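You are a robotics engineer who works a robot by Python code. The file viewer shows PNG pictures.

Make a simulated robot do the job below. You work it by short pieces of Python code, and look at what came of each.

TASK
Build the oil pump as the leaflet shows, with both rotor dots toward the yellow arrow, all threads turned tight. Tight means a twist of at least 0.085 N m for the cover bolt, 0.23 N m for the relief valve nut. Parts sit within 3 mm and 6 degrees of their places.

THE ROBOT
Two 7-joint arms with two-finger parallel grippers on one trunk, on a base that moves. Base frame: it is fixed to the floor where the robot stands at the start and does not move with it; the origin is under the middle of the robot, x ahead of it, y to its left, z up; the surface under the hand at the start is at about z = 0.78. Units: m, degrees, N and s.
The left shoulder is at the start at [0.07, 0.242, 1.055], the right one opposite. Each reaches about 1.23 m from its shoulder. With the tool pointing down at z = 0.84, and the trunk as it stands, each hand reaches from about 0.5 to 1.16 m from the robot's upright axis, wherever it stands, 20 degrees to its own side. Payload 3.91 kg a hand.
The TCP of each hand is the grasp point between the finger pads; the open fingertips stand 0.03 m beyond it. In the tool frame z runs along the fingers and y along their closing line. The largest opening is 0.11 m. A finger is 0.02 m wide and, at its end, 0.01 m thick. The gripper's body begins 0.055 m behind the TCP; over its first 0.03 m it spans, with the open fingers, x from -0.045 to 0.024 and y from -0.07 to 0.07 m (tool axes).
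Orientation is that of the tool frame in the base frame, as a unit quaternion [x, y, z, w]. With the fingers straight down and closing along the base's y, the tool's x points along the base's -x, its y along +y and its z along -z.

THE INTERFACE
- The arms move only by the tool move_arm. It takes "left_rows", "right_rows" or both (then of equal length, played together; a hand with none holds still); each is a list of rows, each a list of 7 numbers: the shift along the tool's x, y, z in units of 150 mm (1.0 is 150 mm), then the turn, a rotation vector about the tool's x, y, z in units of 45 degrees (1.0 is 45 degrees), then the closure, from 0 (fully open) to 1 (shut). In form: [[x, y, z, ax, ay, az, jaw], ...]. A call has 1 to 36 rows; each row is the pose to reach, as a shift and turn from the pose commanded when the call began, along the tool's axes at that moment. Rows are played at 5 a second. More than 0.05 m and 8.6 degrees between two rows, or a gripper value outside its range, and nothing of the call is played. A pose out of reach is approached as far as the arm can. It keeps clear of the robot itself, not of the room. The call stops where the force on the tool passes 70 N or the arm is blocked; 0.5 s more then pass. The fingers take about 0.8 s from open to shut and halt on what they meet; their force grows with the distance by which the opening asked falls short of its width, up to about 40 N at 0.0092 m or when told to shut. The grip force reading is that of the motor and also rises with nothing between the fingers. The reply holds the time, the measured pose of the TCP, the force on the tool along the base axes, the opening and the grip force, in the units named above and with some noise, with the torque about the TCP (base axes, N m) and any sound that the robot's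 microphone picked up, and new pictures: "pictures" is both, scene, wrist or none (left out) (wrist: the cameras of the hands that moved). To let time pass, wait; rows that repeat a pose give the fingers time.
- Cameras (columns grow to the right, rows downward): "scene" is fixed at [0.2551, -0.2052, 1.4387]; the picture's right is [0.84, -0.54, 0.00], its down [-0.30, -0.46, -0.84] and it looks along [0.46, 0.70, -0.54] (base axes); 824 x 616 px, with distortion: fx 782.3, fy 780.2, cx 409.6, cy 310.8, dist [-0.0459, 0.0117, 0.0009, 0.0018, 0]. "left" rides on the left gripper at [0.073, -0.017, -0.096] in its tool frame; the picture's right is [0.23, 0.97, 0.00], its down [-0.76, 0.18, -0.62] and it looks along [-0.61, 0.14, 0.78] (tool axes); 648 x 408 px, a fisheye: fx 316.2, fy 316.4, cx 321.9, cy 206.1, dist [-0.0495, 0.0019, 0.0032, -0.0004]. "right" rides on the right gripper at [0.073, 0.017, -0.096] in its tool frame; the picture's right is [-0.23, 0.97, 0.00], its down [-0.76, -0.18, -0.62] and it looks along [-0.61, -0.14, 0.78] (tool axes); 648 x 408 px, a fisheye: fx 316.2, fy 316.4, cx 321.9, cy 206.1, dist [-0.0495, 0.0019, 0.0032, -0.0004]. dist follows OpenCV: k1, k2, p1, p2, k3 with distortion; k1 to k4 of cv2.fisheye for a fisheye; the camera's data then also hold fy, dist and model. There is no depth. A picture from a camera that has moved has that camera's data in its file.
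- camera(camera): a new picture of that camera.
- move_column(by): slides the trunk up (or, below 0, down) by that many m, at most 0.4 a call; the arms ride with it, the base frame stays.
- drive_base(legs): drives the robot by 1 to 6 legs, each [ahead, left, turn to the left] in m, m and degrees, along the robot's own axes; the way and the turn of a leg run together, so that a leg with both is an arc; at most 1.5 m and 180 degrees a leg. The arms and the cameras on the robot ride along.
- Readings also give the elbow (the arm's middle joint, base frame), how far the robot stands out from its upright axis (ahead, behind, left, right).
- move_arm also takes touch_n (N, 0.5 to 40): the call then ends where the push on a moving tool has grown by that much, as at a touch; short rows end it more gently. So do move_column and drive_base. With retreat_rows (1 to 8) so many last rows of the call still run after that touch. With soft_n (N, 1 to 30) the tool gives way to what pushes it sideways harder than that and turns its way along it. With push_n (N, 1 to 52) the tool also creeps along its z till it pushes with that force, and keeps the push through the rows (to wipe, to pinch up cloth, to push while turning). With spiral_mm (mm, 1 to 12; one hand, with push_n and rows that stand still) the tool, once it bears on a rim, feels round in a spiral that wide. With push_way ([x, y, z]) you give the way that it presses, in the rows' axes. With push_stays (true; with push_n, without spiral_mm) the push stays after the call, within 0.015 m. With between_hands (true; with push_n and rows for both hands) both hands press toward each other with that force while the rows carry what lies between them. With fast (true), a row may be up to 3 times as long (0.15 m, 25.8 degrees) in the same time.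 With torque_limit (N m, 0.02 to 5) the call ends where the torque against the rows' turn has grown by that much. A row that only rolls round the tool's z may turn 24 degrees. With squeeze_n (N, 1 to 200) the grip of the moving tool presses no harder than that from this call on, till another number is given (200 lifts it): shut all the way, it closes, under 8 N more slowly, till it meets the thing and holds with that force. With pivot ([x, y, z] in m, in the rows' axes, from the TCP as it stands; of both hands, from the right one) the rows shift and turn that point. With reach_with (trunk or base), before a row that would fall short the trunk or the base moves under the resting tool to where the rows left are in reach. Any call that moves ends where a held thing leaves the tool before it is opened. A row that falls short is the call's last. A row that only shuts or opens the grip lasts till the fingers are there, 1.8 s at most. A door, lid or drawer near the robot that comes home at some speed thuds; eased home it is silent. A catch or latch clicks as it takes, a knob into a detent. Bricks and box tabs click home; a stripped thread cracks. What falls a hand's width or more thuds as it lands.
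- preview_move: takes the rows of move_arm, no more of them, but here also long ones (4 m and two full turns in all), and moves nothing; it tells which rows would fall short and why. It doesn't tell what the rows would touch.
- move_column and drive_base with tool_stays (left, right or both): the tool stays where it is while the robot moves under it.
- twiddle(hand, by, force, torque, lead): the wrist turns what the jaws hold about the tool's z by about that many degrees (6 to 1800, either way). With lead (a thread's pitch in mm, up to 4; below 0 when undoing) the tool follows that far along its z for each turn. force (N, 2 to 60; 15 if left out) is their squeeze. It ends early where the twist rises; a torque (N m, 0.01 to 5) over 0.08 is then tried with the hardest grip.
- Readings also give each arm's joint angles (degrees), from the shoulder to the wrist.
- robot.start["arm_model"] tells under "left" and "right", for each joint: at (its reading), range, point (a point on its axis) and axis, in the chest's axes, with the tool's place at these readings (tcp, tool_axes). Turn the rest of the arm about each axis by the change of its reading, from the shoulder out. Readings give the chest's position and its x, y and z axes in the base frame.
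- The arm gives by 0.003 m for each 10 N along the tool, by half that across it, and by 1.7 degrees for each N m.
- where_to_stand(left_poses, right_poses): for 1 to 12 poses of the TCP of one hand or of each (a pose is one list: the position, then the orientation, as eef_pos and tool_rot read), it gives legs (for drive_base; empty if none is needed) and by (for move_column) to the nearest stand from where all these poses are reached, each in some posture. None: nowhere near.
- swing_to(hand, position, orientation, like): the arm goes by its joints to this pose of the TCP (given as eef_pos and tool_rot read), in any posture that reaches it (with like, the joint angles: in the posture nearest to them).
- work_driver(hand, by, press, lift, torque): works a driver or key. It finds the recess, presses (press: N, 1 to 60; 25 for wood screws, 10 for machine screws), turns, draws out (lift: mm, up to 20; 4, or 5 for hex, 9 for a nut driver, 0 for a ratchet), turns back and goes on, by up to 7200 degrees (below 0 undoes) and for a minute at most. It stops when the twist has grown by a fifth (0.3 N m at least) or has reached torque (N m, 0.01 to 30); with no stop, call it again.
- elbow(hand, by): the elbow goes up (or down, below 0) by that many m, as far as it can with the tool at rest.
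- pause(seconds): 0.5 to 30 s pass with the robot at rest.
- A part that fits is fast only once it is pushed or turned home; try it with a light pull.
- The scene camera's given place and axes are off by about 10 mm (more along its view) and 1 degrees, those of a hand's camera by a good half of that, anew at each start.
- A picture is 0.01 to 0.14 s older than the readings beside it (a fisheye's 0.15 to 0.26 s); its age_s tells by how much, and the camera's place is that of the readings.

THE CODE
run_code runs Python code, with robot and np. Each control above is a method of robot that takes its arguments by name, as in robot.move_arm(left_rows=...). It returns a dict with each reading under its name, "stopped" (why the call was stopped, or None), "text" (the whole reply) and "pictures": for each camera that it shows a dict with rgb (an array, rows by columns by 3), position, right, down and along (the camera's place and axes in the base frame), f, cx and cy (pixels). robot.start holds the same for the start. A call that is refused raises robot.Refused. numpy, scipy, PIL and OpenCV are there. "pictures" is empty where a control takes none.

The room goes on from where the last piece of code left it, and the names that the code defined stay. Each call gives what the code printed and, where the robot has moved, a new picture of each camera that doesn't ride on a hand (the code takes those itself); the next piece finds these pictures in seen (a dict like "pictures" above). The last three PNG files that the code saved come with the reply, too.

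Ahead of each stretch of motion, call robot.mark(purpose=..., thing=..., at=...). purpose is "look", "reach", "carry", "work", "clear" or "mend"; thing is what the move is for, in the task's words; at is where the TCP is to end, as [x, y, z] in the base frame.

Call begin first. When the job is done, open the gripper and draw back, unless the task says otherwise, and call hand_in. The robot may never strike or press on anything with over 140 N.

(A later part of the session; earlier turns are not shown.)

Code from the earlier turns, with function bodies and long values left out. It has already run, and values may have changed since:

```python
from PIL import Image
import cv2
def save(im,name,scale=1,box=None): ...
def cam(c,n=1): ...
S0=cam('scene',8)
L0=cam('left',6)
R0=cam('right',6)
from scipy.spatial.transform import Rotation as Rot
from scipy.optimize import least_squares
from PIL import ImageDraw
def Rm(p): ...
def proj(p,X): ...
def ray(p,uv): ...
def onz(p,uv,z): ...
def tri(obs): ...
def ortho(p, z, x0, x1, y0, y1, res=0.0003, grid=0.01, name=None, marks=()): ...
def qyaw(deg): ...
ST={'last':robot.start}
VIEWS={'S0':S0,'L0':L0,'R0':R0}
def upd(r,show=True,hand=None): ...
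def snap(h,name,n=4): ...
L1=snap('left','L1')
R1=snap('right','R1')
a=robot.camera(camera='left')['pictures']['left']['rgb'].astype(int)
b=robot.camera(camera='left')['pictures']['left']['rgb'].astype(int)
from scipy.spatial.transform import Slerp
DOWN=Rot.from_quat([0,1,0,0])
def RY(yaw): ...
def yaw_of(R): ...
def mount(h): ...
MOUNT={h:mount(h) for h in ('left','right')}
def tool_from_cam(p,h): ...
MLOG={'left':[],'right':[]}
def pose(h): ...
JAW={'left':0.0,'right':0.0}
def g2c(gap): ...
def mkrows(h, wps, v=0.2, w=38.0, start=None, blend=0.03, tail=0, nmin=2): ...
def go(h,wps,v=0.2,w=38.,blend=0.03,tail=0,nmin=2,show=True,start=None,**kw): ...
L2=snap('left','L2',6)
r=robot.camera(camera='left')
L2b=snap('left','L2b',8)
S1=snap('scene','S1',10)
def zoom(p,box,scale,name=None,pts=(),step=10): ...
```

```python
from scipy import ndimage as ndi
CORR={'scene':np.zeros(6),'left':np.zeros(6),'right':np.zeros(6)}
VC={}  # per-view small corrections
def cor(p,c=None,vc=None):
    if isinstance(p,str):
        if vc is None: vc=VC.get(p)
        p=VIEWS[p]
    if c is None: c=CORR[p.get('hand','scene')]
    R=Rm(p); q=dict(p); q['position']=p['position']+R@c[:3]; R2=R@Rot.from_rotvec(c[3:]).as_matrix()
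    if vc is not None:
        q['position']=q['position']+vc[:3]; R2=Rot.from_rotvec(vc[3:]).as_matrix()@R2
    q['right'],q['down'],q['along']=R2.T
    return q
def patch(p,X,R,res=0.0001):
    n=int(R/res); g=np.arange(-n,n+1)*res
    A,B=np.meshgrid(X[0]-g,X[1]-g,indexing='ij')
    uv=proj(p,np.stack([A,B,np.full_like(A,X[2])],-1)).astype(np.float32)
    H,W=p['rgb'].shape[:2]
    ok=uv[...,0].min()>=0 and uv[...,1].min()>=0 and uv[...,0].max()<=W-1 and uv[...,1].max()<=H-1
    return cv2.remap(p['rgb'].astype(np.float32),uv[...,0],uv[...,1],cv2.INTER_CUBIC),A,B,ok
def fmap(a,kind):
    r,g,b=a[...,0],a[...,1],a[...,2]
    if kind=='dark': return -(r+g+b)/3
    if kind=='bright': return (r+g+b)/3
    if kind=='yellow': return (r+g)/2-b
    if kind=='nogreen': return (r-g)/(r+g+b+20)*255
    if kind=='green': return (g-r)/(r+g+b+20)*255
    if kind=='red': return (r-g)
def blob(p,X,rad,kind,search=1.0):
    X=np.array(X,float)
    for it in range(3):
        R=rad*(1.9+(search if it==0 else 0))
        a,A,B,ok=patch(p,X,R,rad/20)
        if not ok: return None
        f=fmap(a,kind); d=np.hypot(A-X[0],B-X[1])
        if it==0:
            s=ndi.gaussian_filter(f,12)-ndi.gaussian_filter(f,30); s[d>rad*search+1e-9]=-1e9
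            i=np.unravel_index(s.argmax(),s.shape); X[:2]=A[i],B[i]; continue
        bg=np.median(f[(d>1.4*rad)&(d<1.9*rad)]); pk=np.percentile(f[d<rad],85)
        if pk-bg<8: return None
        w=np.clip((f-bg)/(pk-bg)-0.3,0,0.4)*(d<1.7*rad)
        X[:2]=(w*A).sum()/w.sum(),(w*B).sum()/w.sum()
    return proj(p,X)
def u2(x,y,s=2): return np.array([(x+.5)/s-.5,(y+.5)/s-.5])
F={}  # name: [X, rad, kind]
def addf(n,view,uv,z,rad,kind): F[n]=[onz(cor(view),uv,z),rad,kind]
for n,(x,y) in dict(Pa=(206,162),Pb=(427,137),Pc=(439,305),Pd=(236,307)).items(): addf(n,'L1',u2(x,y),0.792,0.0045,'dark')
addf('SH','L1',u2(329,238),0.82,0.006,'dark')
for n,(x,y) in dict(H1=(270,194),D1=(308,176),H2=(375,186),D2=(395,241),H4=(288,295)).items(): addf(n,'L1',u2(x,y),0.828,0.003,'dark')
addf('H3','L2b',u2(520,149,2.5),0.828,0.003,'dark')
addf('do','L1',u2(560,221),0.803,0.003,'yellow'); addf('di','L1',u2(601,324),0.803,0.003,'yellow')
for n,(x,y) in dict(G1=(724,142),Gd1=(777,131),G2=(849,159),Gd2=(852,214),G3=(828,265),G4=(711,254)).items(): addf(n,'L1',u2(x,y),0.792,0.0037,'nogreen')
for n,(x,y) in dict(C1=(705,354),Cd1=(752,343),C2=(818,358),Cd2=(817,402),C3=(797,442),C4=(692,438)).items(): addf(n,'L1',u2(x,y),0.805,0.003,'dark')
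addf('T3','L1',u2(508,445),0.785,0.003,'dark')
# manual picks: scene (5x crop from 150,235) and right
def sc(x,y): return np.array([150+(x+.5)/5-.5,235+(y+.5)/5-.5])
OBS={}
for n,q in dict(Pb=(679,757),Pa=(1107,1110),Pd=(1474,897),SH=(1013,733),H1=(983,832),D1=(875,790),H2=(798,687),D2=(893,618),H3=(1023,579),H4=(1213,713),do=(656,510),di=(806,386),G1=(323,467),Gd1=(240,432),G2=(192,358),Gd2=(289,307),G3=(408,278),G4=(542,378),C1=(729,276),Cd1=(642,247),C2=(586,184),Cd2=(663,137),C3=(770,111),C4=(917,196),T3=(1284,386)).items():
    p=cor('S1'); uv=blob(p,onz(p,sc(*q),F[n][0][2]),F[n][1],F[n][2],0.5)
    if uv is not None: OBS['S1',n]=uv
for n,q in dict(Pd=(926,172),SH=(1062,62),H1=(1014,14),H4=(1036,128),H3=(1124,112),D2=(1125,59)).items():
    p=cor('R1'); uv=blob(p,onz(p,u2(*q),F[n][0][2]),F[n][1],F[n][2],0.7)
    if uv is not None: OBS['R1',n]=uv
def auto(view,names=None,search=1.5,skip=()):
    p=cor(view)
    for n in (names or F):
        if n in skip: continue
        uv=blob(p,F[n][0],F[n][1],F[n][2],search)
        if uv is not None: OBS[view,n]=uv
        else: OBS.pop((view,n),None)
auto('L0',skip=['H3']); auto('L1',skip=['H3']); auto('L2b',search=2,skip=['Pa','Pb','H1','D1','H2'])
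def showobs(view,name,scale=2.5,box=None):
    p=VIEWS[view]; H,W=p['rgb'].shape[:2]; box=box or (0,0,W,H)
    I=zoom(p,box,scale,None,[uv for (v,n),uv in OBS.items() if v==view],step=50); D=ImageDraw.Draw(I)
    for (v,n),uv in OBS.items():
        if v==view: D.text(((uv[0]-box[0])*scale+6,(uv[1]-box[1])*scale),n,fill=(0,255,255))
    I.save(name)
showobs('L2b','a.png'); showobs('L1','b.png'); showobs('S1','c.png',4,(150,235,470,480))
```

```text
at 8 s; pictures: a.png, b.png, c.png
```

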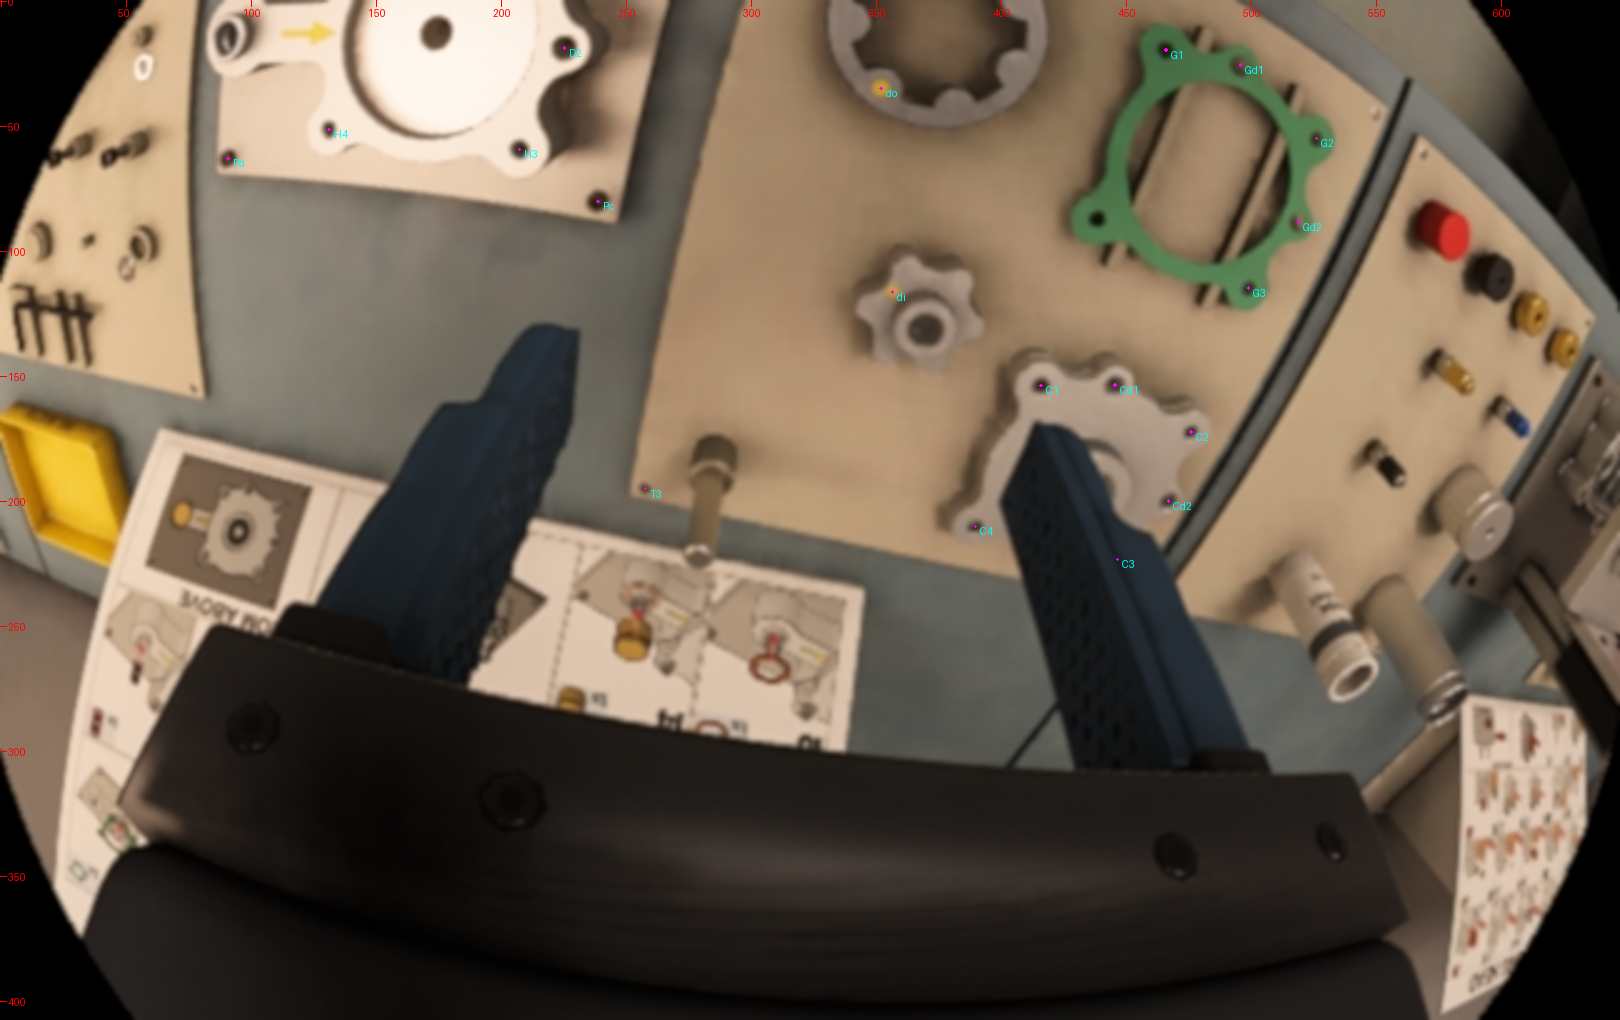

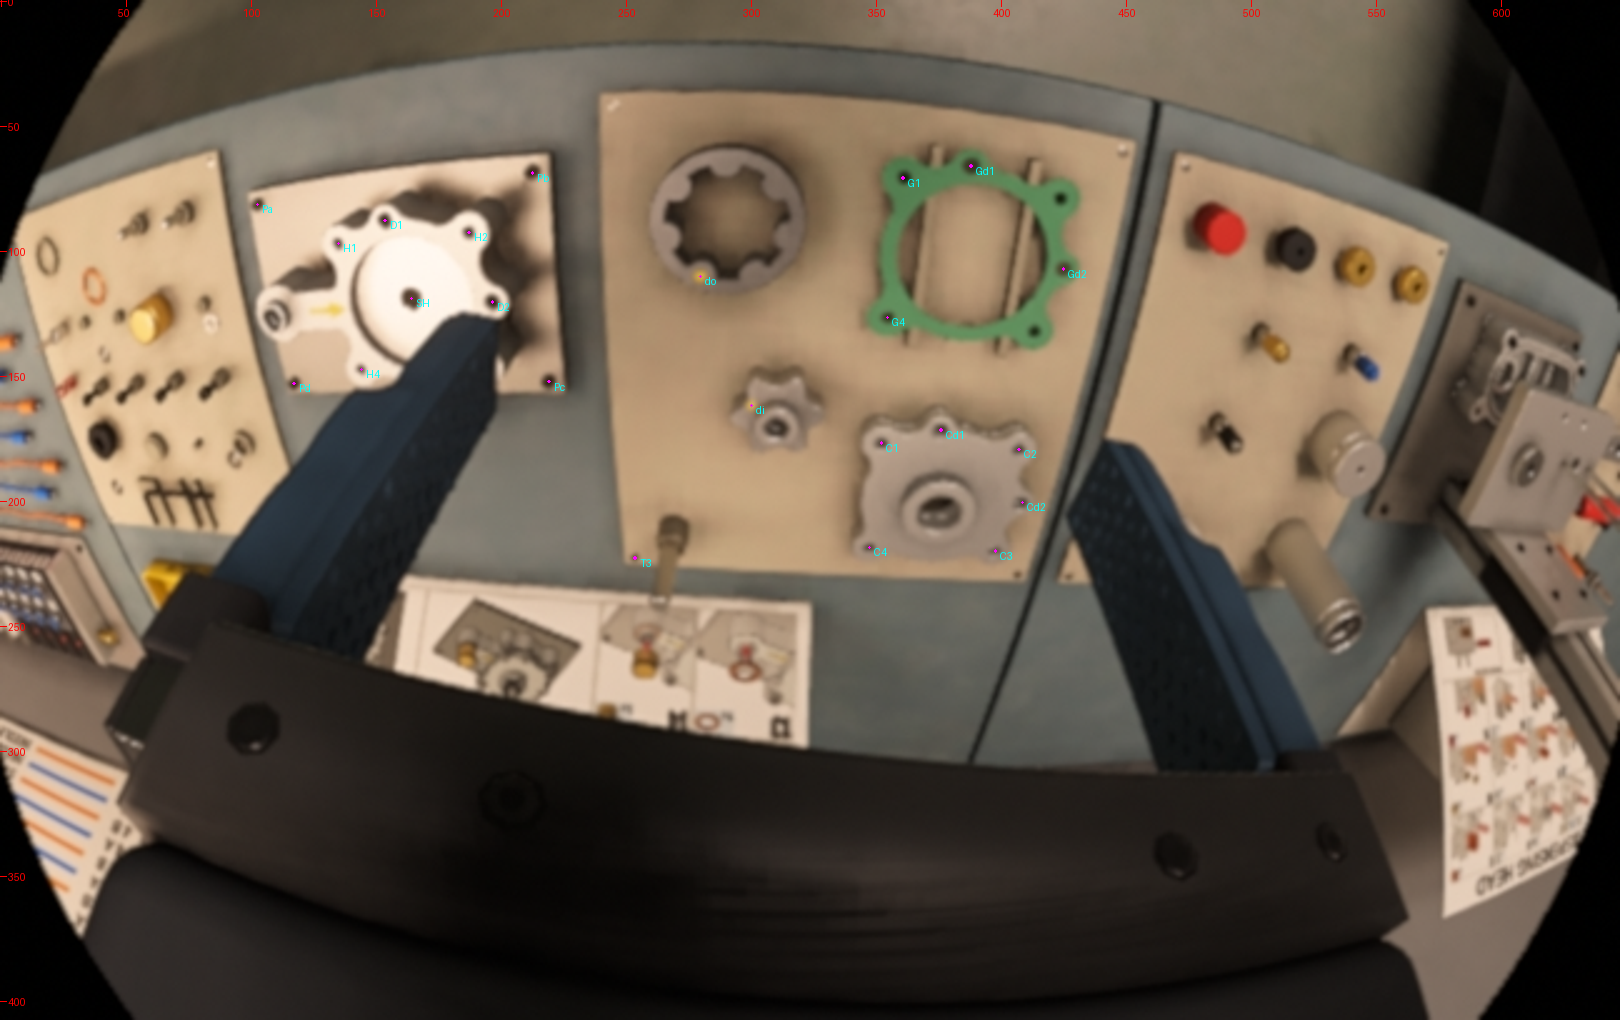

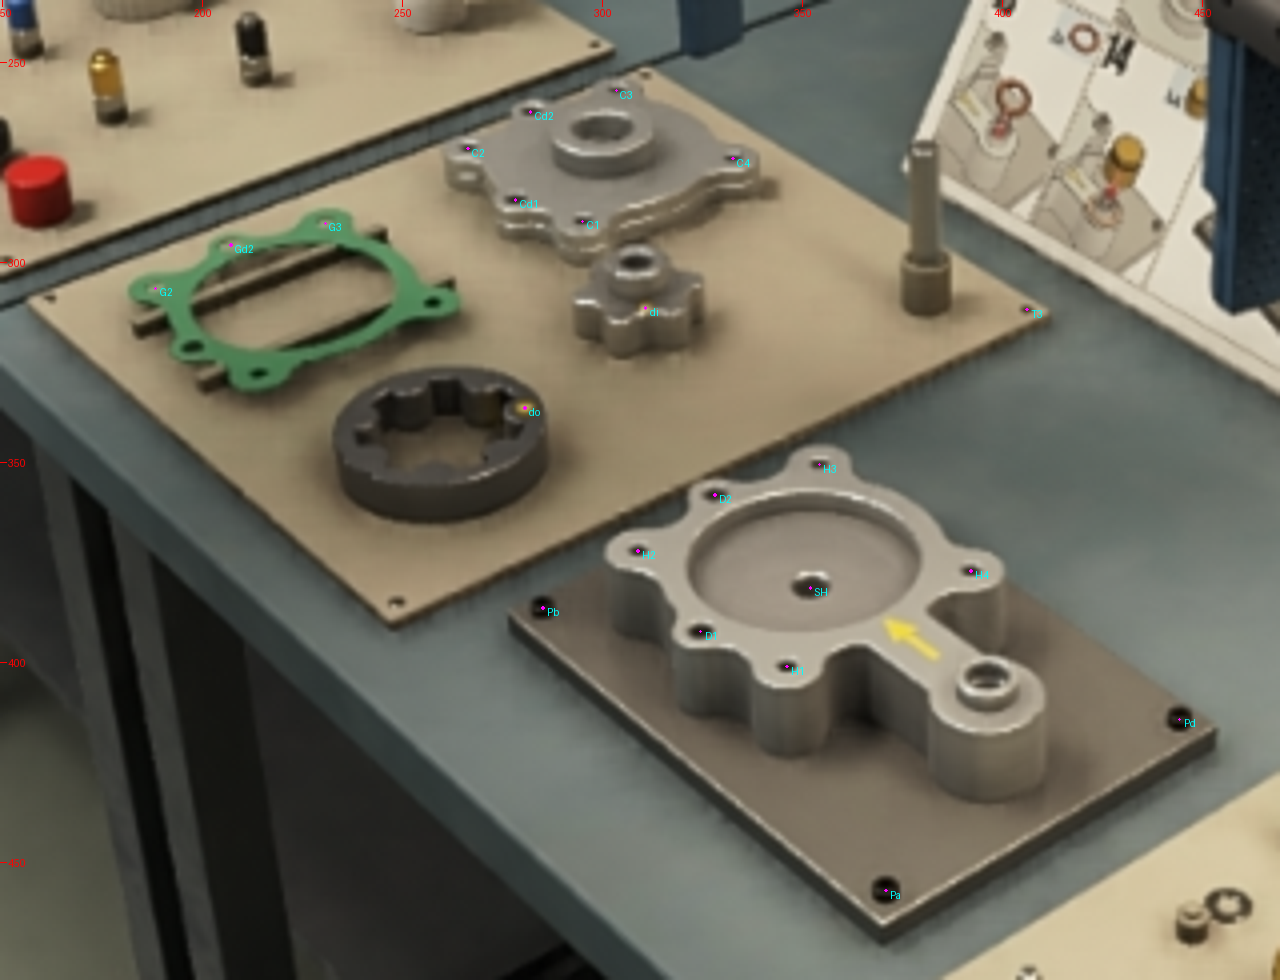

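```python
_f0=fmap
def fmap(a,kind):
    r,g,b=a[...,0],a[...,1],a[...,2]
    if kind=='nogreen': return -(g-0.6*r-0.5*b)
    if kind=='green': return (g-0.6*r-0.5*b)
    return _f0(a,kind)
OBS.pop(('L2b','C3'))
GN=['G1','Gd1','G2','Gd2','G3','G4']
for v in ('L0','L1','L2b'): auto(v,GN,search=1.5)
for n,q in dict(G1=(323,467),Gd1=(240,432),G2=(192,358),Gd2=(289,307),G3=(408,278),G4=(542,378)).items():
    p=cor('S1'); uv=blob(p,onz(p,sc(*q),F[n][0][2]),F[n][1],F[n][2],0.5)
    if uv is not None: OBS['S1',n]=uv
# ring-like features: fit by correlation with a ring template
def ringfit(p,X,r_in,r_out,kind,search=0.003):
    X=np.array(X,float)
    a,A,B,ok=patch(p,X,r_out*1.5+search,r_out/40)
    if not ok: return None
    if kind=='diff':
        d=np.hypot(A-X[0],B-X[1]); bg=np.median(a[d>r_out*1.4],axis=0); f=np.minimum(np.linalg.norm(a-bg,axis=-1),60)
    else: f=fmap(a,kind)
    res=r_out/40; g=np.arange(-56,57)*res; d=np.hypot(*np.meshgrid(g,g))
    T=ndi.gaussian_filter(((d>r_in)&(d<r_out)).astype(np.float32),2.5)
    m=cv2.matchTemplate(f.astype(np.float32),T,cv2.TM_CCOEFF_NORMED); i=np.array(np.unravel_index(m.argmax(),m.shape))
    if m.max()<0.4 or i.min()==0 or i[0]==m.shape[0]-1 or i[1]==m.shape[1]-1: return None
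    s=[0.5*(m[i[0]-1,i[1]]-m[i[0]+1,i[1]])/(m[i[0]-1,i[1]]-2*m[i[0],i[1]]+m[i[0]+1,i[1]]),0.5*(m[i[0],i[1]-1]-m[i[0],i[1]+1])/(m[i[0],i[1]-1]-2*m[i[0],i[1]]+m[i[0],i[1]+1])]
    X[0]=A[0,0]-(i[0]+s[0]+56)*res; X[1]=B[0,0]-(i[1]+s[1]+56)*res
    return proj(p,X)
_b0=blob
def blob(p,X,rad,kind,search=1.0):
    if isinstance(rad,tuple): return ringfit(p,X,rad[0],rad[1],kind,max(0.002,0.003*search))
    return _b0(p,X,rad,kind,search)
def sa(x,y): return np.array([350+(x+.5)/4-.5,380+(y+.5)/4-.5])
picks={'cu':((0.0105,0.015),'diff',{'S1':sa(652,646),'R0':u2(903,121),'R1':u2(588,141),'L1':u2(95,285,2.5)}),
'W1':((0.0035,0.007),'diff',{'S1':sa(428,326),'R0':u2(1066,144),'R1':u2(810,131),'L2b':u2(143,67,2.5)}),
'W2':((0.0035,0.007),'diff',{'S1':sa(717,198),'R0':u2(1056,280),'R1':u2(826,289)}),
'W3':((0.0035,0.007),'diff',{'S1':sa(822,565),'R0':u2(905,203),'R1':u2(608,226)}),
'W4':((0.0035,0.007),'diff',{'S1':sa(1249,452),'R0':u2(868,373),'R1':u2(610,397)}),
'U3':(0.003,'dark',{'S1':sa(744,45),'R0':u2(1097,332),'L2b':u2(194,388,2.5)}),
'U4':(0.003,'dark',{'S1':sa(1421,459),'R0':u2(833,420),'R1':u2(589,443)}),
'Pd':(0.0045,'dark',{'R0':u2(1137,187)}),'Pa':(0.0045,'dark',{'R0':u2(1122,36)}),'H4':(0.003,'dark',{'R0':u2(1218,160)})}
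for n,(rad,kind,d) in picks.items():
    for v,q in d.items():
        p=cor(v); z=F[n][0][2] if n in F else 0.785
        if n not in F: F[n]=[onz(p,q,z),rad,kind]
        uv=blob(p,onz(p,q,z),rad,kind,0.7)
        if uv is not None: OBS[v,n]=uv
        else: print('miss',v,n)
def grp(n):
    if n in('H1','H2','H3','H4','D1','D2'): return 'H'
    if n[0] in 'GCPW' and len(n)<=3: return n[0]
    if n[0] in 'TU' and len(n)==2: return 'T'
    return n
WV={}
EXTRA=[]
def BA(vp=0.0003,vr=0.05,verbose=True):
    views=sorted({v for v,n in OBS}); names=[n for n in F if any(k[1]==n for k in OBS)]; gs=sorted({grp(n) for n in names})
    hv=[v for v in views if 'hand' in VIEWS[v]]; cams=['scene','left','right']
    x0=np.r_[np.concatenate([CORR[c] for c in cams]),np.concatenate([VC.get(v,np.zeros(6)) for v in hv]),np.concatenate([F[n][0][:2] for n in names]),[np.mean([F[n][0][2] for n in names if grp(n)==g]) for g in gs]]
    i1=18+6*len(hv); i2=i1+2*len(names); gi=[gs.index(grp(n)) for n in names]; z0=x0[i2:].copy()
    byv={v:([names.index(n) for (w,n) in OBS if w==v],np.array([uv for (w,n),uv in OBS.items() if w==v])) for v in views}
    def un(x): return {c:x[6*i:6*i+6] for i,c in enumerate(cams)},{v:x[18+6*i:24+6*i] for i,v in enumerate(hv)},np.c_[x[i1:i2].reshape(-1,2),x[i2:][gi]]
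    def res(x,det=False):
        C,V,X=un(x); out=[]; D={}
        for v in views:
            p=cor(VIEWS[v],C[VIEWS[v].get('hand','scene')],V.get(v)); e=proj(p,X[byv[v][0]])-byv[v][1]; D[v]=e
            e=e.ravel()/0.25; out.append(e/(1+(e/2)**2)**0.25*WV.get(v,1))
        if det: return D
        for c in cams: out.append(C[c]/(np.r_[[0.01]*3,[0.0175]*3] if c=='scene' else np.r_[[0.004]*3,[0.009]*3]))
        for v in hv: out.append(V[v]/np.r_[[vp]*3,[np.radians(vr)]*3])
        out.append((x[i2:]-z0)/0.05)
        for f in EXTRA: out.append(np.atleast_1d(f(C,dict(zip(names,X)))))
        return np.concatenate(out)
    s=least_squares(res,x0,x_scale=0.001); C,V,X=un(s.x)
    cov=np.linalg.inv(s.jac.T@s.jac); sd=np.sqrt(np.diag(cov))
    CORR.update({c:C[c].copy() for c in C}); VC.update({v:V[v].copy() for v in V})
    for n,q in zip(names,X): F[n][0]=q.copy()
    D=res(s.x,True)
    if verbose:
        print('cost',round(s.cost,1),'n',len(OBS))
        for i,c in enumerate(cams): print(c,np.round(C[c][:3]*1e3,2),np.round(np.degrees(C[c][3:]),2),'sd',np.round(sd[6*i:6*i+3]*1e3,2),np.round(np.degrees(sd[6*i+3:6*i+6]),2))
        for v in views:
            e=np.linalg.norm(D[v],axis=1); print(v,len(e),'rms %.2f'%np.sqrt((e**2).mean()),[(names[j],round(q,1)) for j,q in zip(byv[v][0],e) if q>0.6],(np.round(V[v][:3]*1e3,2),np.round(np.degrees(V[v][3:]),2)) if v in V else '')
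        print({g:round(z,4) for g,z in zip(gs,s.x[i2:])})
np.set_printoptions(suppress=True,linewidth=160,legacy='1.25')
BA()
for n in F: print(n,np.round(F[n][0],4),end='; ')
```

```text
cost 41.8 n 125
scene [ 7.12 -1.09 -1.44] [ 0.66  0.05 -0.66] sd [3.52 3.1  3.45] [0.1  0.13 0.1 ]
left [ 1.01 -2.46  2.97] [0.59 0.01 0.38] sd [2.07 2.36 2.45] [0.12 0.11 0.12]
right [ 1.9  -0.89 -5.17] [-0.36  0.34  0.03] sd [2.61 2.62 2.62] [0.16 0.13 0.14]
L0 25 rms 0.19 [('T3', 0.7)] (array([ 0.36, -0.02, -0.09]), array([-0.01, -0.02, -0.05]))
L1 26 rms 0.13 [] (array([-0.26,  0.09,  0.02]), array([0.02, 0.02, 0.02]))
L2b 21 rms 0.15 [] (array([-0.08, -0.08,  0.05]), array([-0.01,  0.01,  0.02]))
R0 10 rms 0.20 [] (array([ 0.08, -0.1 ,  0.11]), array([-0.01, -0.02, -0.01]))
R1 12 rms 0.60 [('W1', 1.9)] (array([-0.1 ,  0.12, -0.09]), array([0.02, 0.01, 0.02]))
S1 31 rms 0.19 [('Gd1', 0.6)] 
{'C': 0.8029, 'G': 0.7973, 'H': 0.8212, 'P': 0.7936, 'SH': 0.8122, 'T': 0.7884, 'W': 0.7893, 'cu': 0.7884, 'di': 0.8058, 'do': 0.8063}
Pa [0.603  0.3979 0.7936]; Pb [0.5749 0.5775 0.7936]; Pc [0.6947 0.5967 0.7936]; Pd [0.7232 0.417  0.7936]; SH [0.6454 0.5186 0.8122]; H1 [0.6136 0.4765 0.8212]; D1 [0.5988 0.5064 0.8212]; H2 [0.6012 0.5553 0.8212]; D2 [0.6373 0.5702 0.8212]; H4 [0.6885 0.4883 0.8212]; H3 [0.6761 0.5673 0.8212]; do [0.613  0.6728 0.8063]; di [0.6807 0.7114 0.8058]; G1 [0.5435 0.7586 0.7973]; Gd1 [0.5286 0.7886 0.7973]; G2 [0.531  0.8374 0.7973]; Gd2 [0.5669 0.8523 0.7973]; G3 [0.6057 0.8493 0.7973]; G4 [0.6183 0.7702 0.7973]; C1 [0.6903 0.7866 0.8029]; Cd1 [0.6746 0.8162 0.8029]; C2 [0.6759 0.8653 0.8029]; Cd2 [0.7115 0.8815 0.8029]; C3 [0.7506 0.8792 0.8029]; C4 [0.7653 0.8003 0.8029]; T3 [0.8186 0.6578 0.7884]; cu [0.6679 0.2096 0.7884]; W1 [0.6896 0.342  0.7893]; W2 [0.8008 0.3405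 0.7893]; W3 [0.7253 0.2067 0.7893]; W4 [0.8585 0.1737 0.7893]; U3 [0.86   0.3972 0.7884]; U4 [0.8997 0.145  0.7884];
at 8 s; pictures: none, as the robot has not moved
```

```python
def toolX(view,pts):
    p=VIEWS[view]; t,R=tool_from_cam(p,p['hand']); return t+R.apply(pts)
def fing_pts(gap):
    out=[]
    for s in(-1,1):
        for x in np.linspace(-0.01,0.01,5): out.append([x,s*gap/2,0.03])
        for z in np.arange(-0.03,0.03,0.01):
            for x in(-0.01,0.01): out.append([x,s*gap/2,z])
    return np.array(out)
def gam(p,g=0.55):
    q=dict(p); q['rgb']=(255*(p['rgb']/255.)**g).astype(np.uint8); return q
def tile(ims,name,cols=2):
    w=max(i.width for i in ims);h=max(i.height for i in ims); T=Image.new('RGB',(w*cols,h*((len(ims)+cols-1)//cols)))
    for k,i in enumerate(ims): T.paste(i,((k%cols)*w,(k//cols)*h))
    T.save(name)
ims=[]
for v,boxes in (('L1',[(140,115,220,195),(415,165,495,245)]),('L2b',[(175,120,255,200),(385,160,465,240)])):
    p=cor(v,vc=np.zeros(6)); uv=proj(p,toolX(v,fing_pts(VIEWS[v]['gap'])))
    for b in boxes: ims.append(zoom(gam(p),b,9,None,uv))
tile(ims,'a.png')
```

```text
at 8 s; pictures: a.png
```

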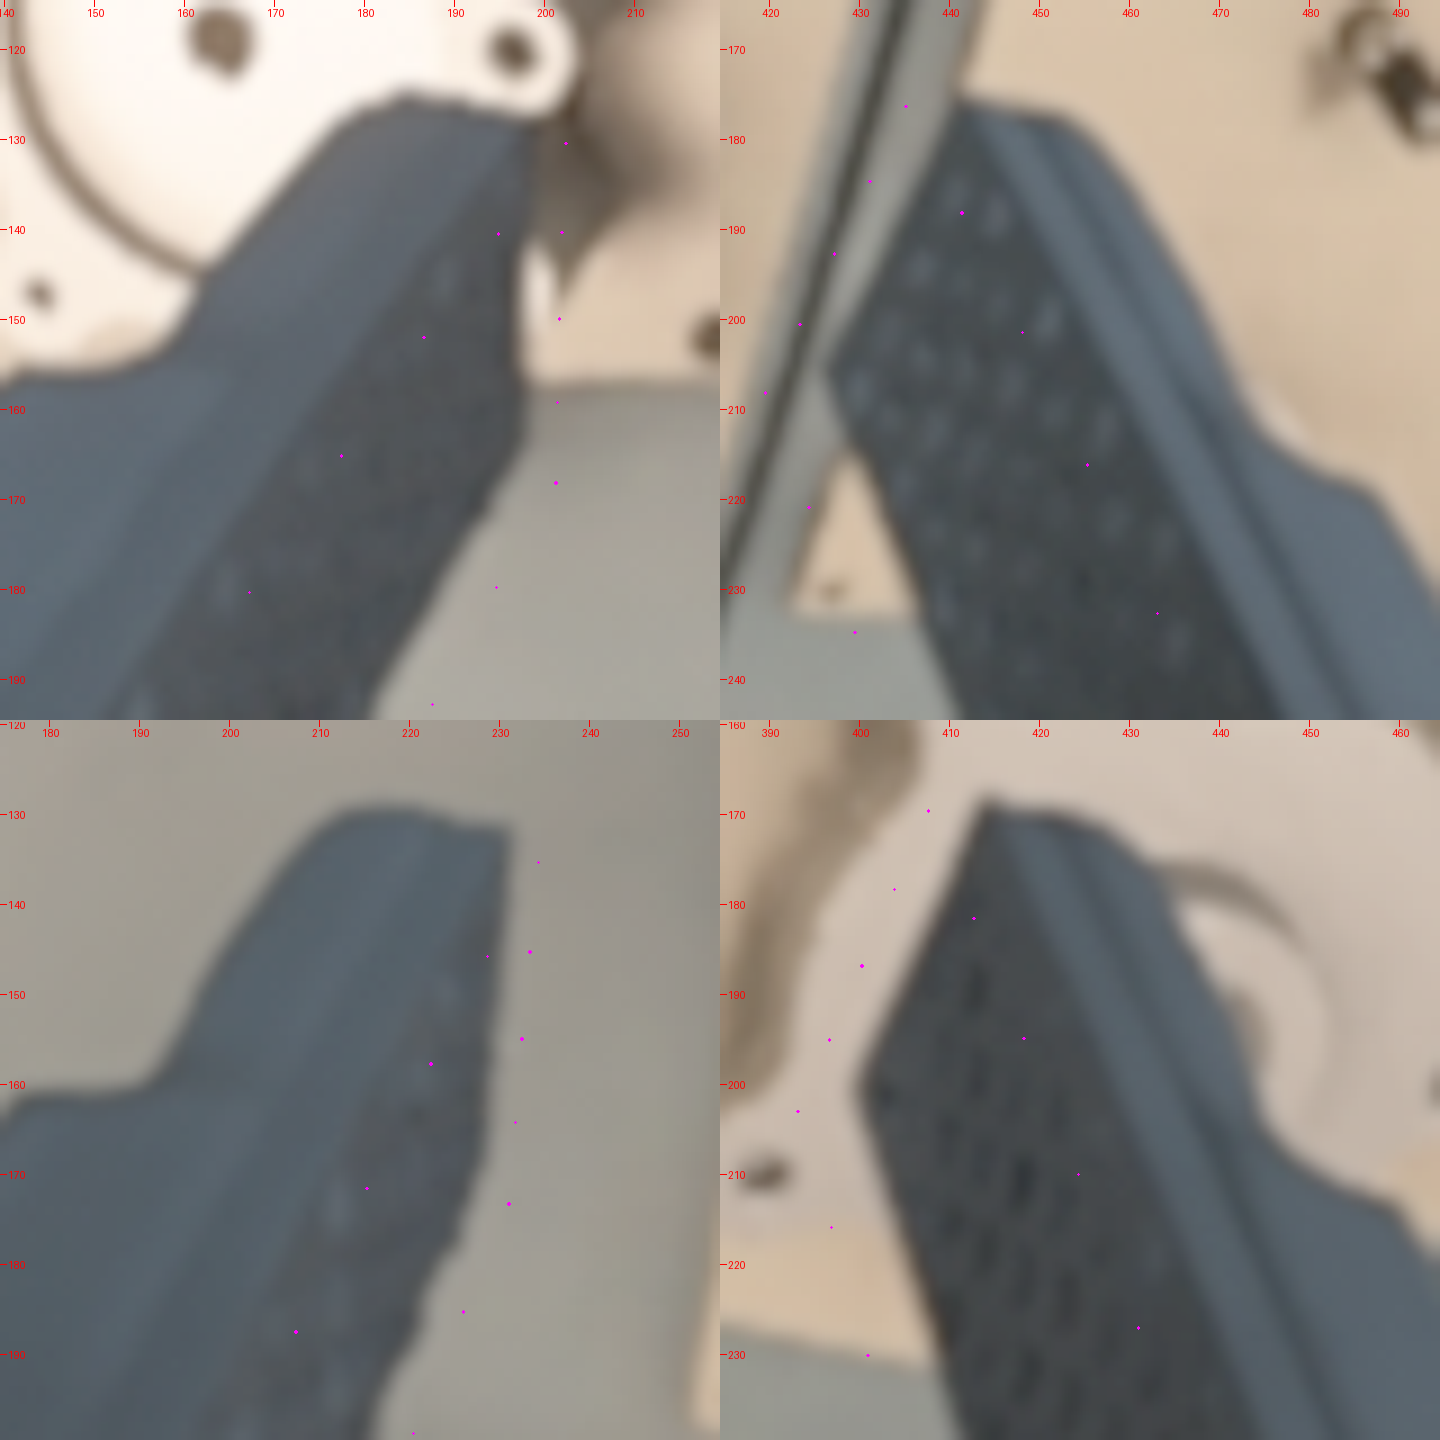

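```python
def edges(p,uv,nrm,half=3.0,kind=None,sign=0,thr=2.0):
    # subpixel edge along image normals
    s=np.arange(-half-1,half+1.01,0.1); P=(uv[:,None,:]+nrm[:,None,:]*s[None,:,None]).astype(np.float32)
    im=p['rgb'].astype(np.float32); H,W=im.shape[:2]
    a=np.stack([ndi.map_coordinates(im[...,k],[P[...,1],P[...,0]],order=3,mode='nearest') for k in range(3)],-1)
    if kind is None: g=np.linalg.norm(ndi.gaussian_filter1d(a,4,axis=1,order=1),axis=-1)*10/1.73
    else:
        g=ndi.gaussian_filter1d(fmap(a,kind),4,axis=1,order=1)*10; g=np.abs(g) if sign==0 else g*sign
    g[:,:10]=-1; g[:,-10:]=-1; i=g.argmax(1); k=np.arange(len(uv))
    ok=(i>10)&(i<len(s)-11)&(g[k,i]>thr)&(uv[:,0]>half+1)&(uv[:,1]>half+1)&(uv[:,0]<W-half-2)&(uv[:,1]<H-half-2)
    return uv+nrm*s[i][:,None],ok,g[k,i]
def curve_edges(p,X,half=3.0,**kw):
    uv=proj(p,X); t=np.gradient(uv,axis=0); t/=np.linalg.norm(t,axis=1)[:,None]; n=np.c_[t[:,1],-t[:,0]]
    return edges(p,uv,n,half,**kw)
FC={('L1',-1):((198.6,127.6),(198.0,165)),('L1',1):((440.8,174.6),(425.7,206)),('L2b',-1):((231.4,131),(228.4,171)),('L2b',1):((413.6,167.5),(399.4,200.5))}
def camtool(h,c):
    t,M=MOUNT[h]; p=dict(VIEWS['L1' if h=='left' else 'R1']); p['position']=t; p['right'],p['down'],p['along']=M.T
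    return cor(p,c)
def rs(x):
    p=camtool('left',np.r_[x[:3],CORR['left'][3:]]); out=[]
    for (v,s),(a,b) in FC.items():
        y=s*(VIEWS[v]['gap']+x[3])/2; out+=list((proj(p,[[x[4],y,0.03],[-x[4],y,0.03]])-np.array([a,b])).ravel())
    return out
s=least_squares(rs,[0,0,0,0,0.01],x_scale=0.001); print(np.round(s.x*1e3,2),np.round(s.fun,1))
FP={'g0':s.x[3],'w':s.x[4]}
def flines(gap,s,g0,w):
    y=s*(gap+g0)/2
    return {'tip':np.c_[np.linspace(-0.8*w,0.8*w,12),[y]*12,[0.03]*12],'far':np.c_[[-w]*14,[y]*14,np.linspace(0.027,-0.02,14)],'near':np.c_[[w]*14,[y]*14,np.linspace(0.027,-0.02,14)]}
ims=[]
for v,boxes in (('L1',[(120,115,220,255),(415,165,515,305)]),('L2b',[(155,120,255,260),(385,160,485,300)])):
    p=camtool('left',np.r_[s.x[:3],CORR['left'][3:]]); uv=np.concatenate([proj(p,X) for sd in(-1,1) for X in flines(VIEWS[v]['gap'],sd,FP['g0'],FP['w']).values()])
    for b in boxes: ims.append(zoom(gam(VIEWS[v]),b,5,None,uv))
tile(ims,'a.png',4)
ims=[]
for v in('R0','R1'):
    p=camtool('right',CORR['right']); uv=np.concatenate([proj(p,X) for sd in(-1,1) for X in flines(0.11,sd,FP['g0'],FP['w']).values()])
    for b in [(165,160,245,240),(415,105,495,185)]: ims.append(zoom(gam(VIEWS[v]),b,9,None,uv))
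tile(ims,'b.png')
```

```text
[ 0.14 -1.59  6.02  2.72  9.82] [ 0.4 -0.9  0.  -0.3  0.4  0.2 -0.3  0.6  0.   0.5 -0.1 -1.2  0.   0.4 -0.5  0.8]
at 8 s; pictures: a.png, b.png
```

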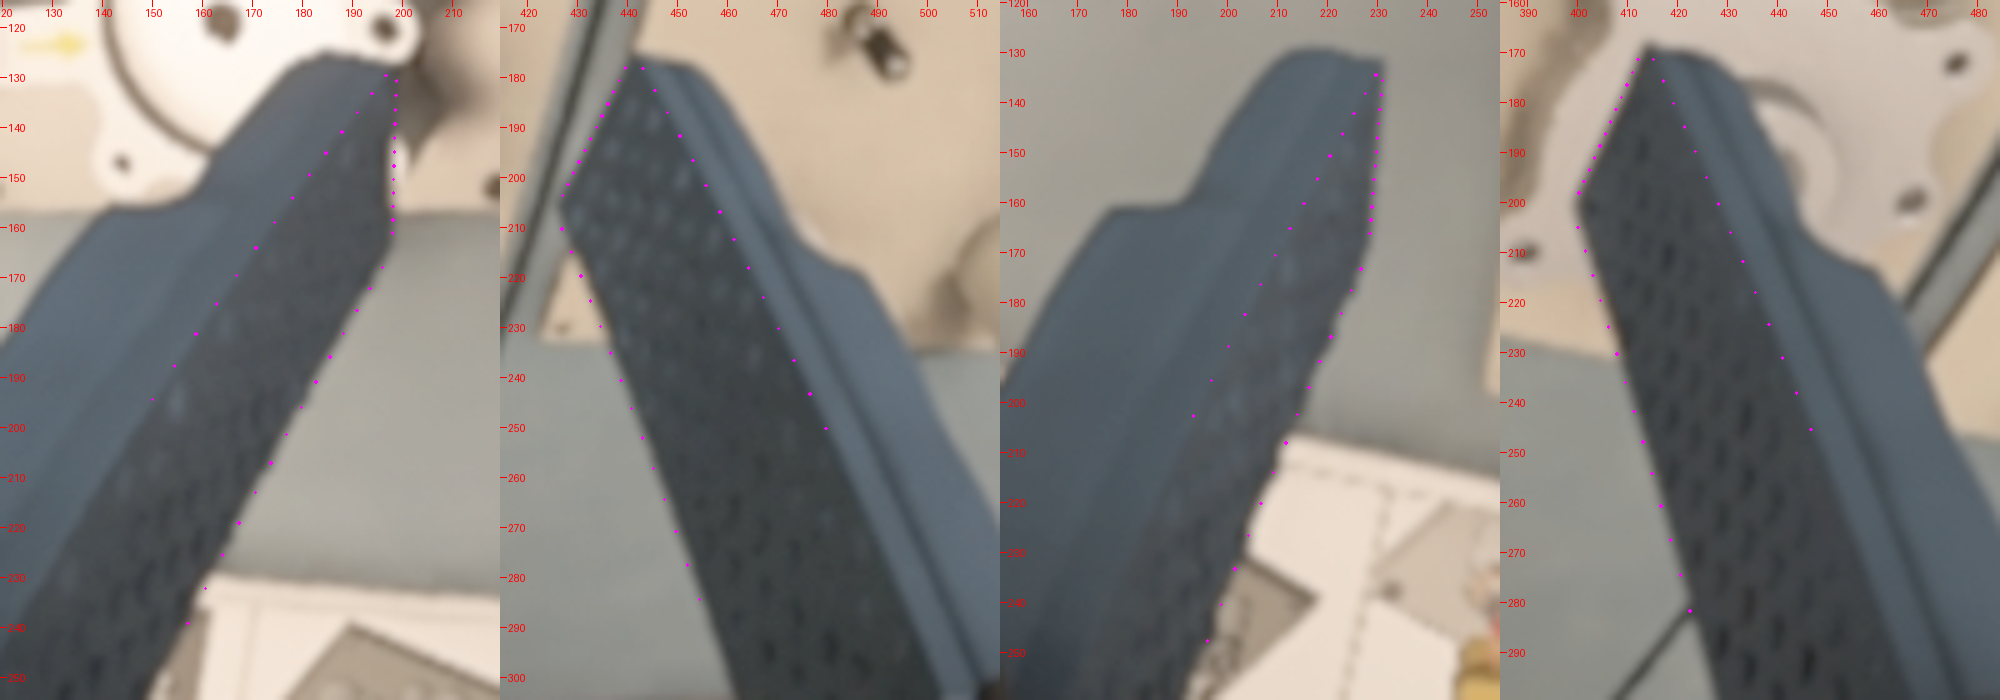

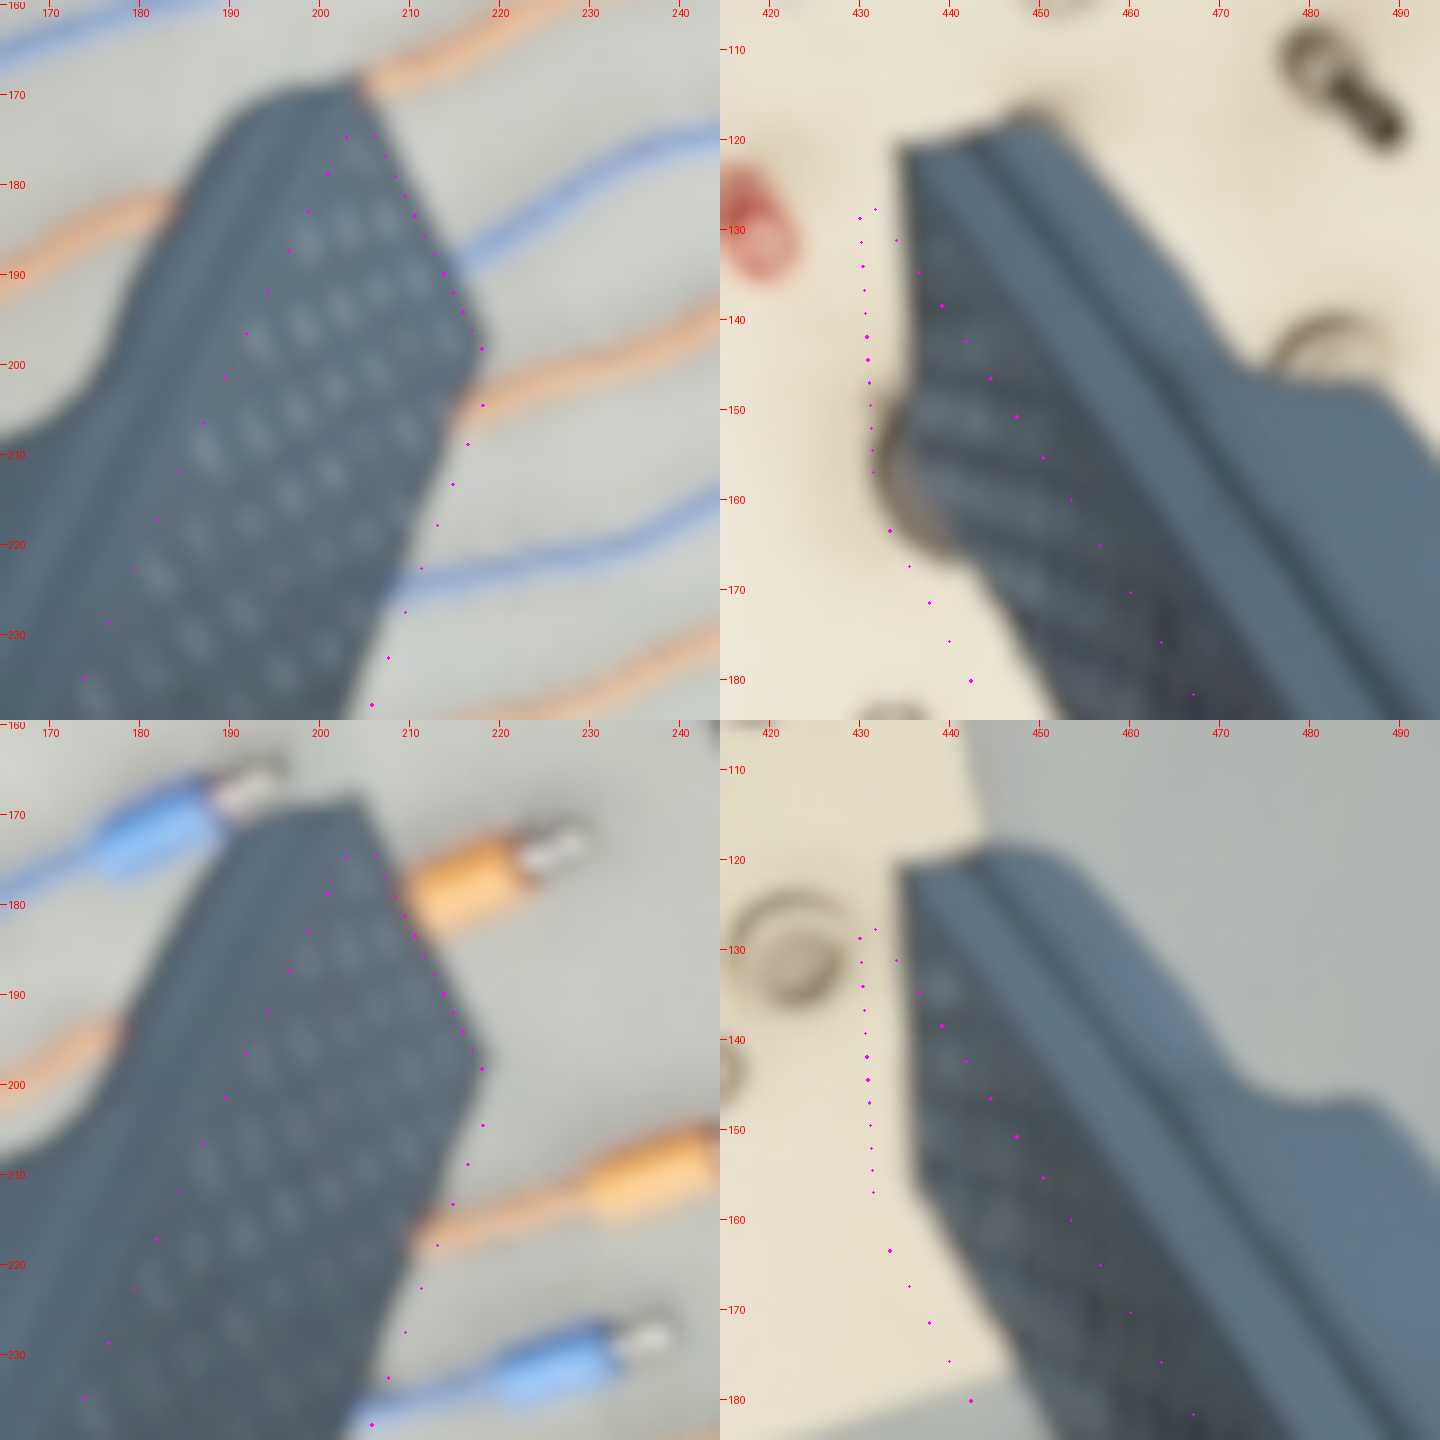

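```python
FC[('R1',-1)]=((204.5,167.3),(219,197.7)); FC[('R1',1)]=((433.9,120.2),(436.2,156.5))
EP={'g0':[0.0027,0.002,0.003],'w':[0.0098,0.01,0.001]}  # value, prior mean, prior sd
FE={}  # (view,side,line): pixel points
def fing_res(C,X,E):
    out=[]
    pc={h:camtool(h,C[h]) for h in('left','right')}
    for (v,s),(a,b) in FC.items():
        y=s*(VIEWS[v]['gap']+E['g0'])/2; out+=list((proj(pc[VIEWS[v]['hand']],[[E['w'],y,0.03],[-E['w'],y,0.03]])-np.array([a,b])).ravel()/0.7)
    return np.array(out)
EXTRA[:]=[fing_res]
def BA(vp=0.0003,vr=0.05,verbose=True,only=None):
    views=sorted({v for v,n in OBS}); names=[n for n in F if any(k[1]==n for k in OBS)]; gs=sorted({grp(n) for n in names})
    hv=[v for v in views if 'hand' in VIEWS[v]]; cams=['scene','left','right']; ek=list(EP)
    x0=np.r_[np.concatenate([CORR[c] for c in cams]),np.concatenate([VC.get(v,np.zeros(6)) for v in hv]),np.concatenate([F[n][0][:2] for n in names]),[np.mean([F[n][0][2] for n in names if grp(n)==g]) for g in gs],[EP[k][0] for k in ek]]
    i1=18+6*len(hv); i2=i1+2*len(names); i3=i2+len(gs); gi=[gs.index(grp(n)) for n in names]; z0=x0[i2:i3].copy()
    byv={v:([names.index(n) for (w,n) in OBS if w==v],np.array([uv for (w,n),uv in OBS.items() if w==v])) for v in views}
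    def un(x): return {c:x[6*i:6*i+6] for i,c in enumerate(cams)},{v:x[18+6*i:24+6*i] for i,v in enumerate(hv)},np.c_[x[i1:i2].reshape(-1,2),x[i2:i3][gi]],dict(zip(ek,x[i3:]))
    cache={}
    def res(x,det=False):
        C,V,X,E=un(x); out=[]; D={}
        for v in views:
            c=C[VIEWS[v].get('hand','scene')]; key=(v,c.tobytes(),V[v].tobytes() if v in V else 0)
            if key not in cache: cache[key]=cor(VIEWS[v],c,V.get(v))
            e=proj(cache[key],X[byv[v][0]])-byv[v][1]; D[v]=e
            e=e.ravel()/0.25; out.append(e/(1+(e/2)**2)**0.25*WV.get(v,1))
        if det: return D
        for c in cams: out.append(C[c]/(np.r_[[0.01]*3,[0.0175]*3] if c=='scene' else np.r_[[0.004]*3,[0.009]*3]))
        for v in hv: out.append(V[v]/np.r_[[vp]*3,[np.radians(vr)]*3])
        out.append((x[i2:i3]-z0)/0.05); out.append([(E[k]-EP[k][1])/EP[k][2] for k in ek])
        for f in EXTRA: out.append(np.atleast_1d(f(C,dict(zip(names,X)),E)))
        return np.concatenate(out)
    s=least_squares(res,x0,x_scale=0.001,max_nfev=12,ftol=1e-5); C,V,X,E=un(s.x)
    cov=np.linalg.inv(s.jac.T@s.jac); sd=np.sqrt(np.diag(cov))
    CORR.update({c:C[c].copy() for c in C}); VC.update({v:V[v].copy() for v in V})
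    for n,q in zip(names,X): F[n][0]=q.copy()
    for k in ek: EP[k][0]=E[k]
    D=res(s.x,True)
    if verbose:
        print('cost',round(s.cost,1),'n',len(OBS),{k:round(E[k]*1e3,2) for k in ek})
        for i,c in enumerate(cams): print(c,np.round(C[c][:3]*1e3,2),np.round(np.degrees(C[c][3:]),2),'sd',np.round(sd[6*i:6*i+3]*1e3,2),np.round(np.degrees(sd[6*i+3:6*i+6]),2))
        for v in views:
            if only and v not in only: continue
            e=np.linalg.norm(D[v],axis=1); print(v,len(e),'rms %.2f'%np.sqrt((e**2).mean()),[(names[j],round(q,1)) for j,q in zip(byv[v][0],e) if q>0.6],(np.round(V[v][:3]*1e3,2),np.round(np.degrees(V[v][3:]),2)) if v in V else '')
        print({g:round(z,4) for g,z in zip(gs,s.x[i2:i3])})
        print('extra',[np.round(f(C,dict(zip(names,X)),E),1) for f in EXTRA])
OBS.pop(('R1','W1'))
BA()
print('shaft top',tri([(cor('L2b'),(279.0,222.0)),(cor('S1'),(380.5,271.3))]))
print('holder top',tri([(cor('L2b'),(284.0,191.5)),(cor('S1'),(381,299.3))]))
print('SH',F['SH'])
```

```text
cost 38.3 n 124 {'g0': 4.11, 'w': 9.96}
scene [ 9.03 -0.45 -2.29] [ 0.69  0.06 -0.64] sd [1.75 1.88 1.29] [0.09 0.09 0.08]
left [ 0.06 -1.42  4.05] [0.56 0.03 0.43] sd [0.25 0.35 1.44] [0.11 0.08 0.07]
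right [ 0.8   1.28 -3.47] [-0.25  0.37  0.04] sd [0.35 0.46 1.41] [0.14 0.1  0.06]
L0 25 rms 0.19 [('T3', 0.7)] (array([ 0.34,  0.04, -0.06]), array([-0.01, -0.02, -0.04]))
L1 26 rms 0.14 [] (array([-0.29,  0.16,  0.05]), array([0.02, 0.02, 0.03]))
L2b 21 rms 0.14 [] (array([ 0.01, -0.27, -0.02]), array([-0.03, -0.  ,  0.03]))
R0 10 rms 0.16 [] (array([ 0.06, -0.11,  0.09]), array([-0.02, -0.02, -0.02]))
R1 11 rms 0.22 [] (array([-0.13,  0.19, -0.07]), array([0.03, 0.02, 0.01]))
S1 31 rms 0.20 [('Gd1', 0.6)] 
{'C': 0.8024, 'G': 0.7967, 'H': 0.8205, 'P': 0.7928, 'SH': 0.8114, 'T': 0.7876, 'W': 0.7884, 'cu': 0.7875, 'di': 0.8052, 'do': 0.8056}
extra [array([ 0.8, -1.1,  0.3, -0.3,  0.3,  0.1, -0.6,  0.6, -0.3,  0.9, -0.5, -1.7,  0.4,  0.6, -0.4,  1.1, -0.2,  0.4,  0.5,  0.5,  0.1, -0.2, -0.7, -0.4])]
shaft top (array([0.78803351, 0.68001576, 0.85904078]), [array([-0.1,  0.2]), array([-0.1,  0.1])])
holder top (array([0.78872897, 0.68043054, 0.80891273]), [array([-0. ,  0.1]), array([-0.,  0.])])
SH [array([0.64738682, 0.51811304, 0.81143061]), 0.006, 'dark']
at 8 s; pictures: none, as the robot has not moved
```

```python
a=tri([(cor('L2b'),(345,235.5)),(cor('S1'),(376,277))]); print('leaflet corner',a)
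p=cor('L2b'); n=np.cross(ray(p,(345,235.5))[0],ray(p,(339,300))[0]); q=cor('S1'); r=ray(q,(445.5,108.5))[0]
t=((p['position']-q['position'])@n)/(r@n); print('leaflet top',q['position']+t*r)
robot.mark(purpose='reach',thing='pump shaft',at=[0.788,0.680,0.863])
go('left',[([0.765,0.678,0.935],18,g2c(0.045)),([0.788,0.680,0.905],20,g2c(0.034))],v=0.15)
L3=snap('left','L3',8)
save(L3,'l.png',2.5)
```

```text
leaflet corner (array([0.83782556, 0.77951745, 0.78576959]), [array([-0.1,  0.2]), array([-0.1,  0.1])])
leaflet top [0.9964345  0.81721872 1.04000486]
left t=10.4 [0.7905, 0.6774, 0.9052] rpy [-0.11  0.02 20.28] F [0.3, 0.6, 0.5] T [0.0, 0.0, 0.01] gap 0.0338 gf 0.1 J [-40.8, 130.1, 24.4, 99.8, 117.3, -63.8, 46.4] stop: None
    ["left joints allow a turn about the tool's z of: [220.0, -140.0]"]
   true [0.7911 0.6767 0.9043] [ 0.02 -0.04 20.25] rows 7
at 10 s; pictures: scene, l.png
```

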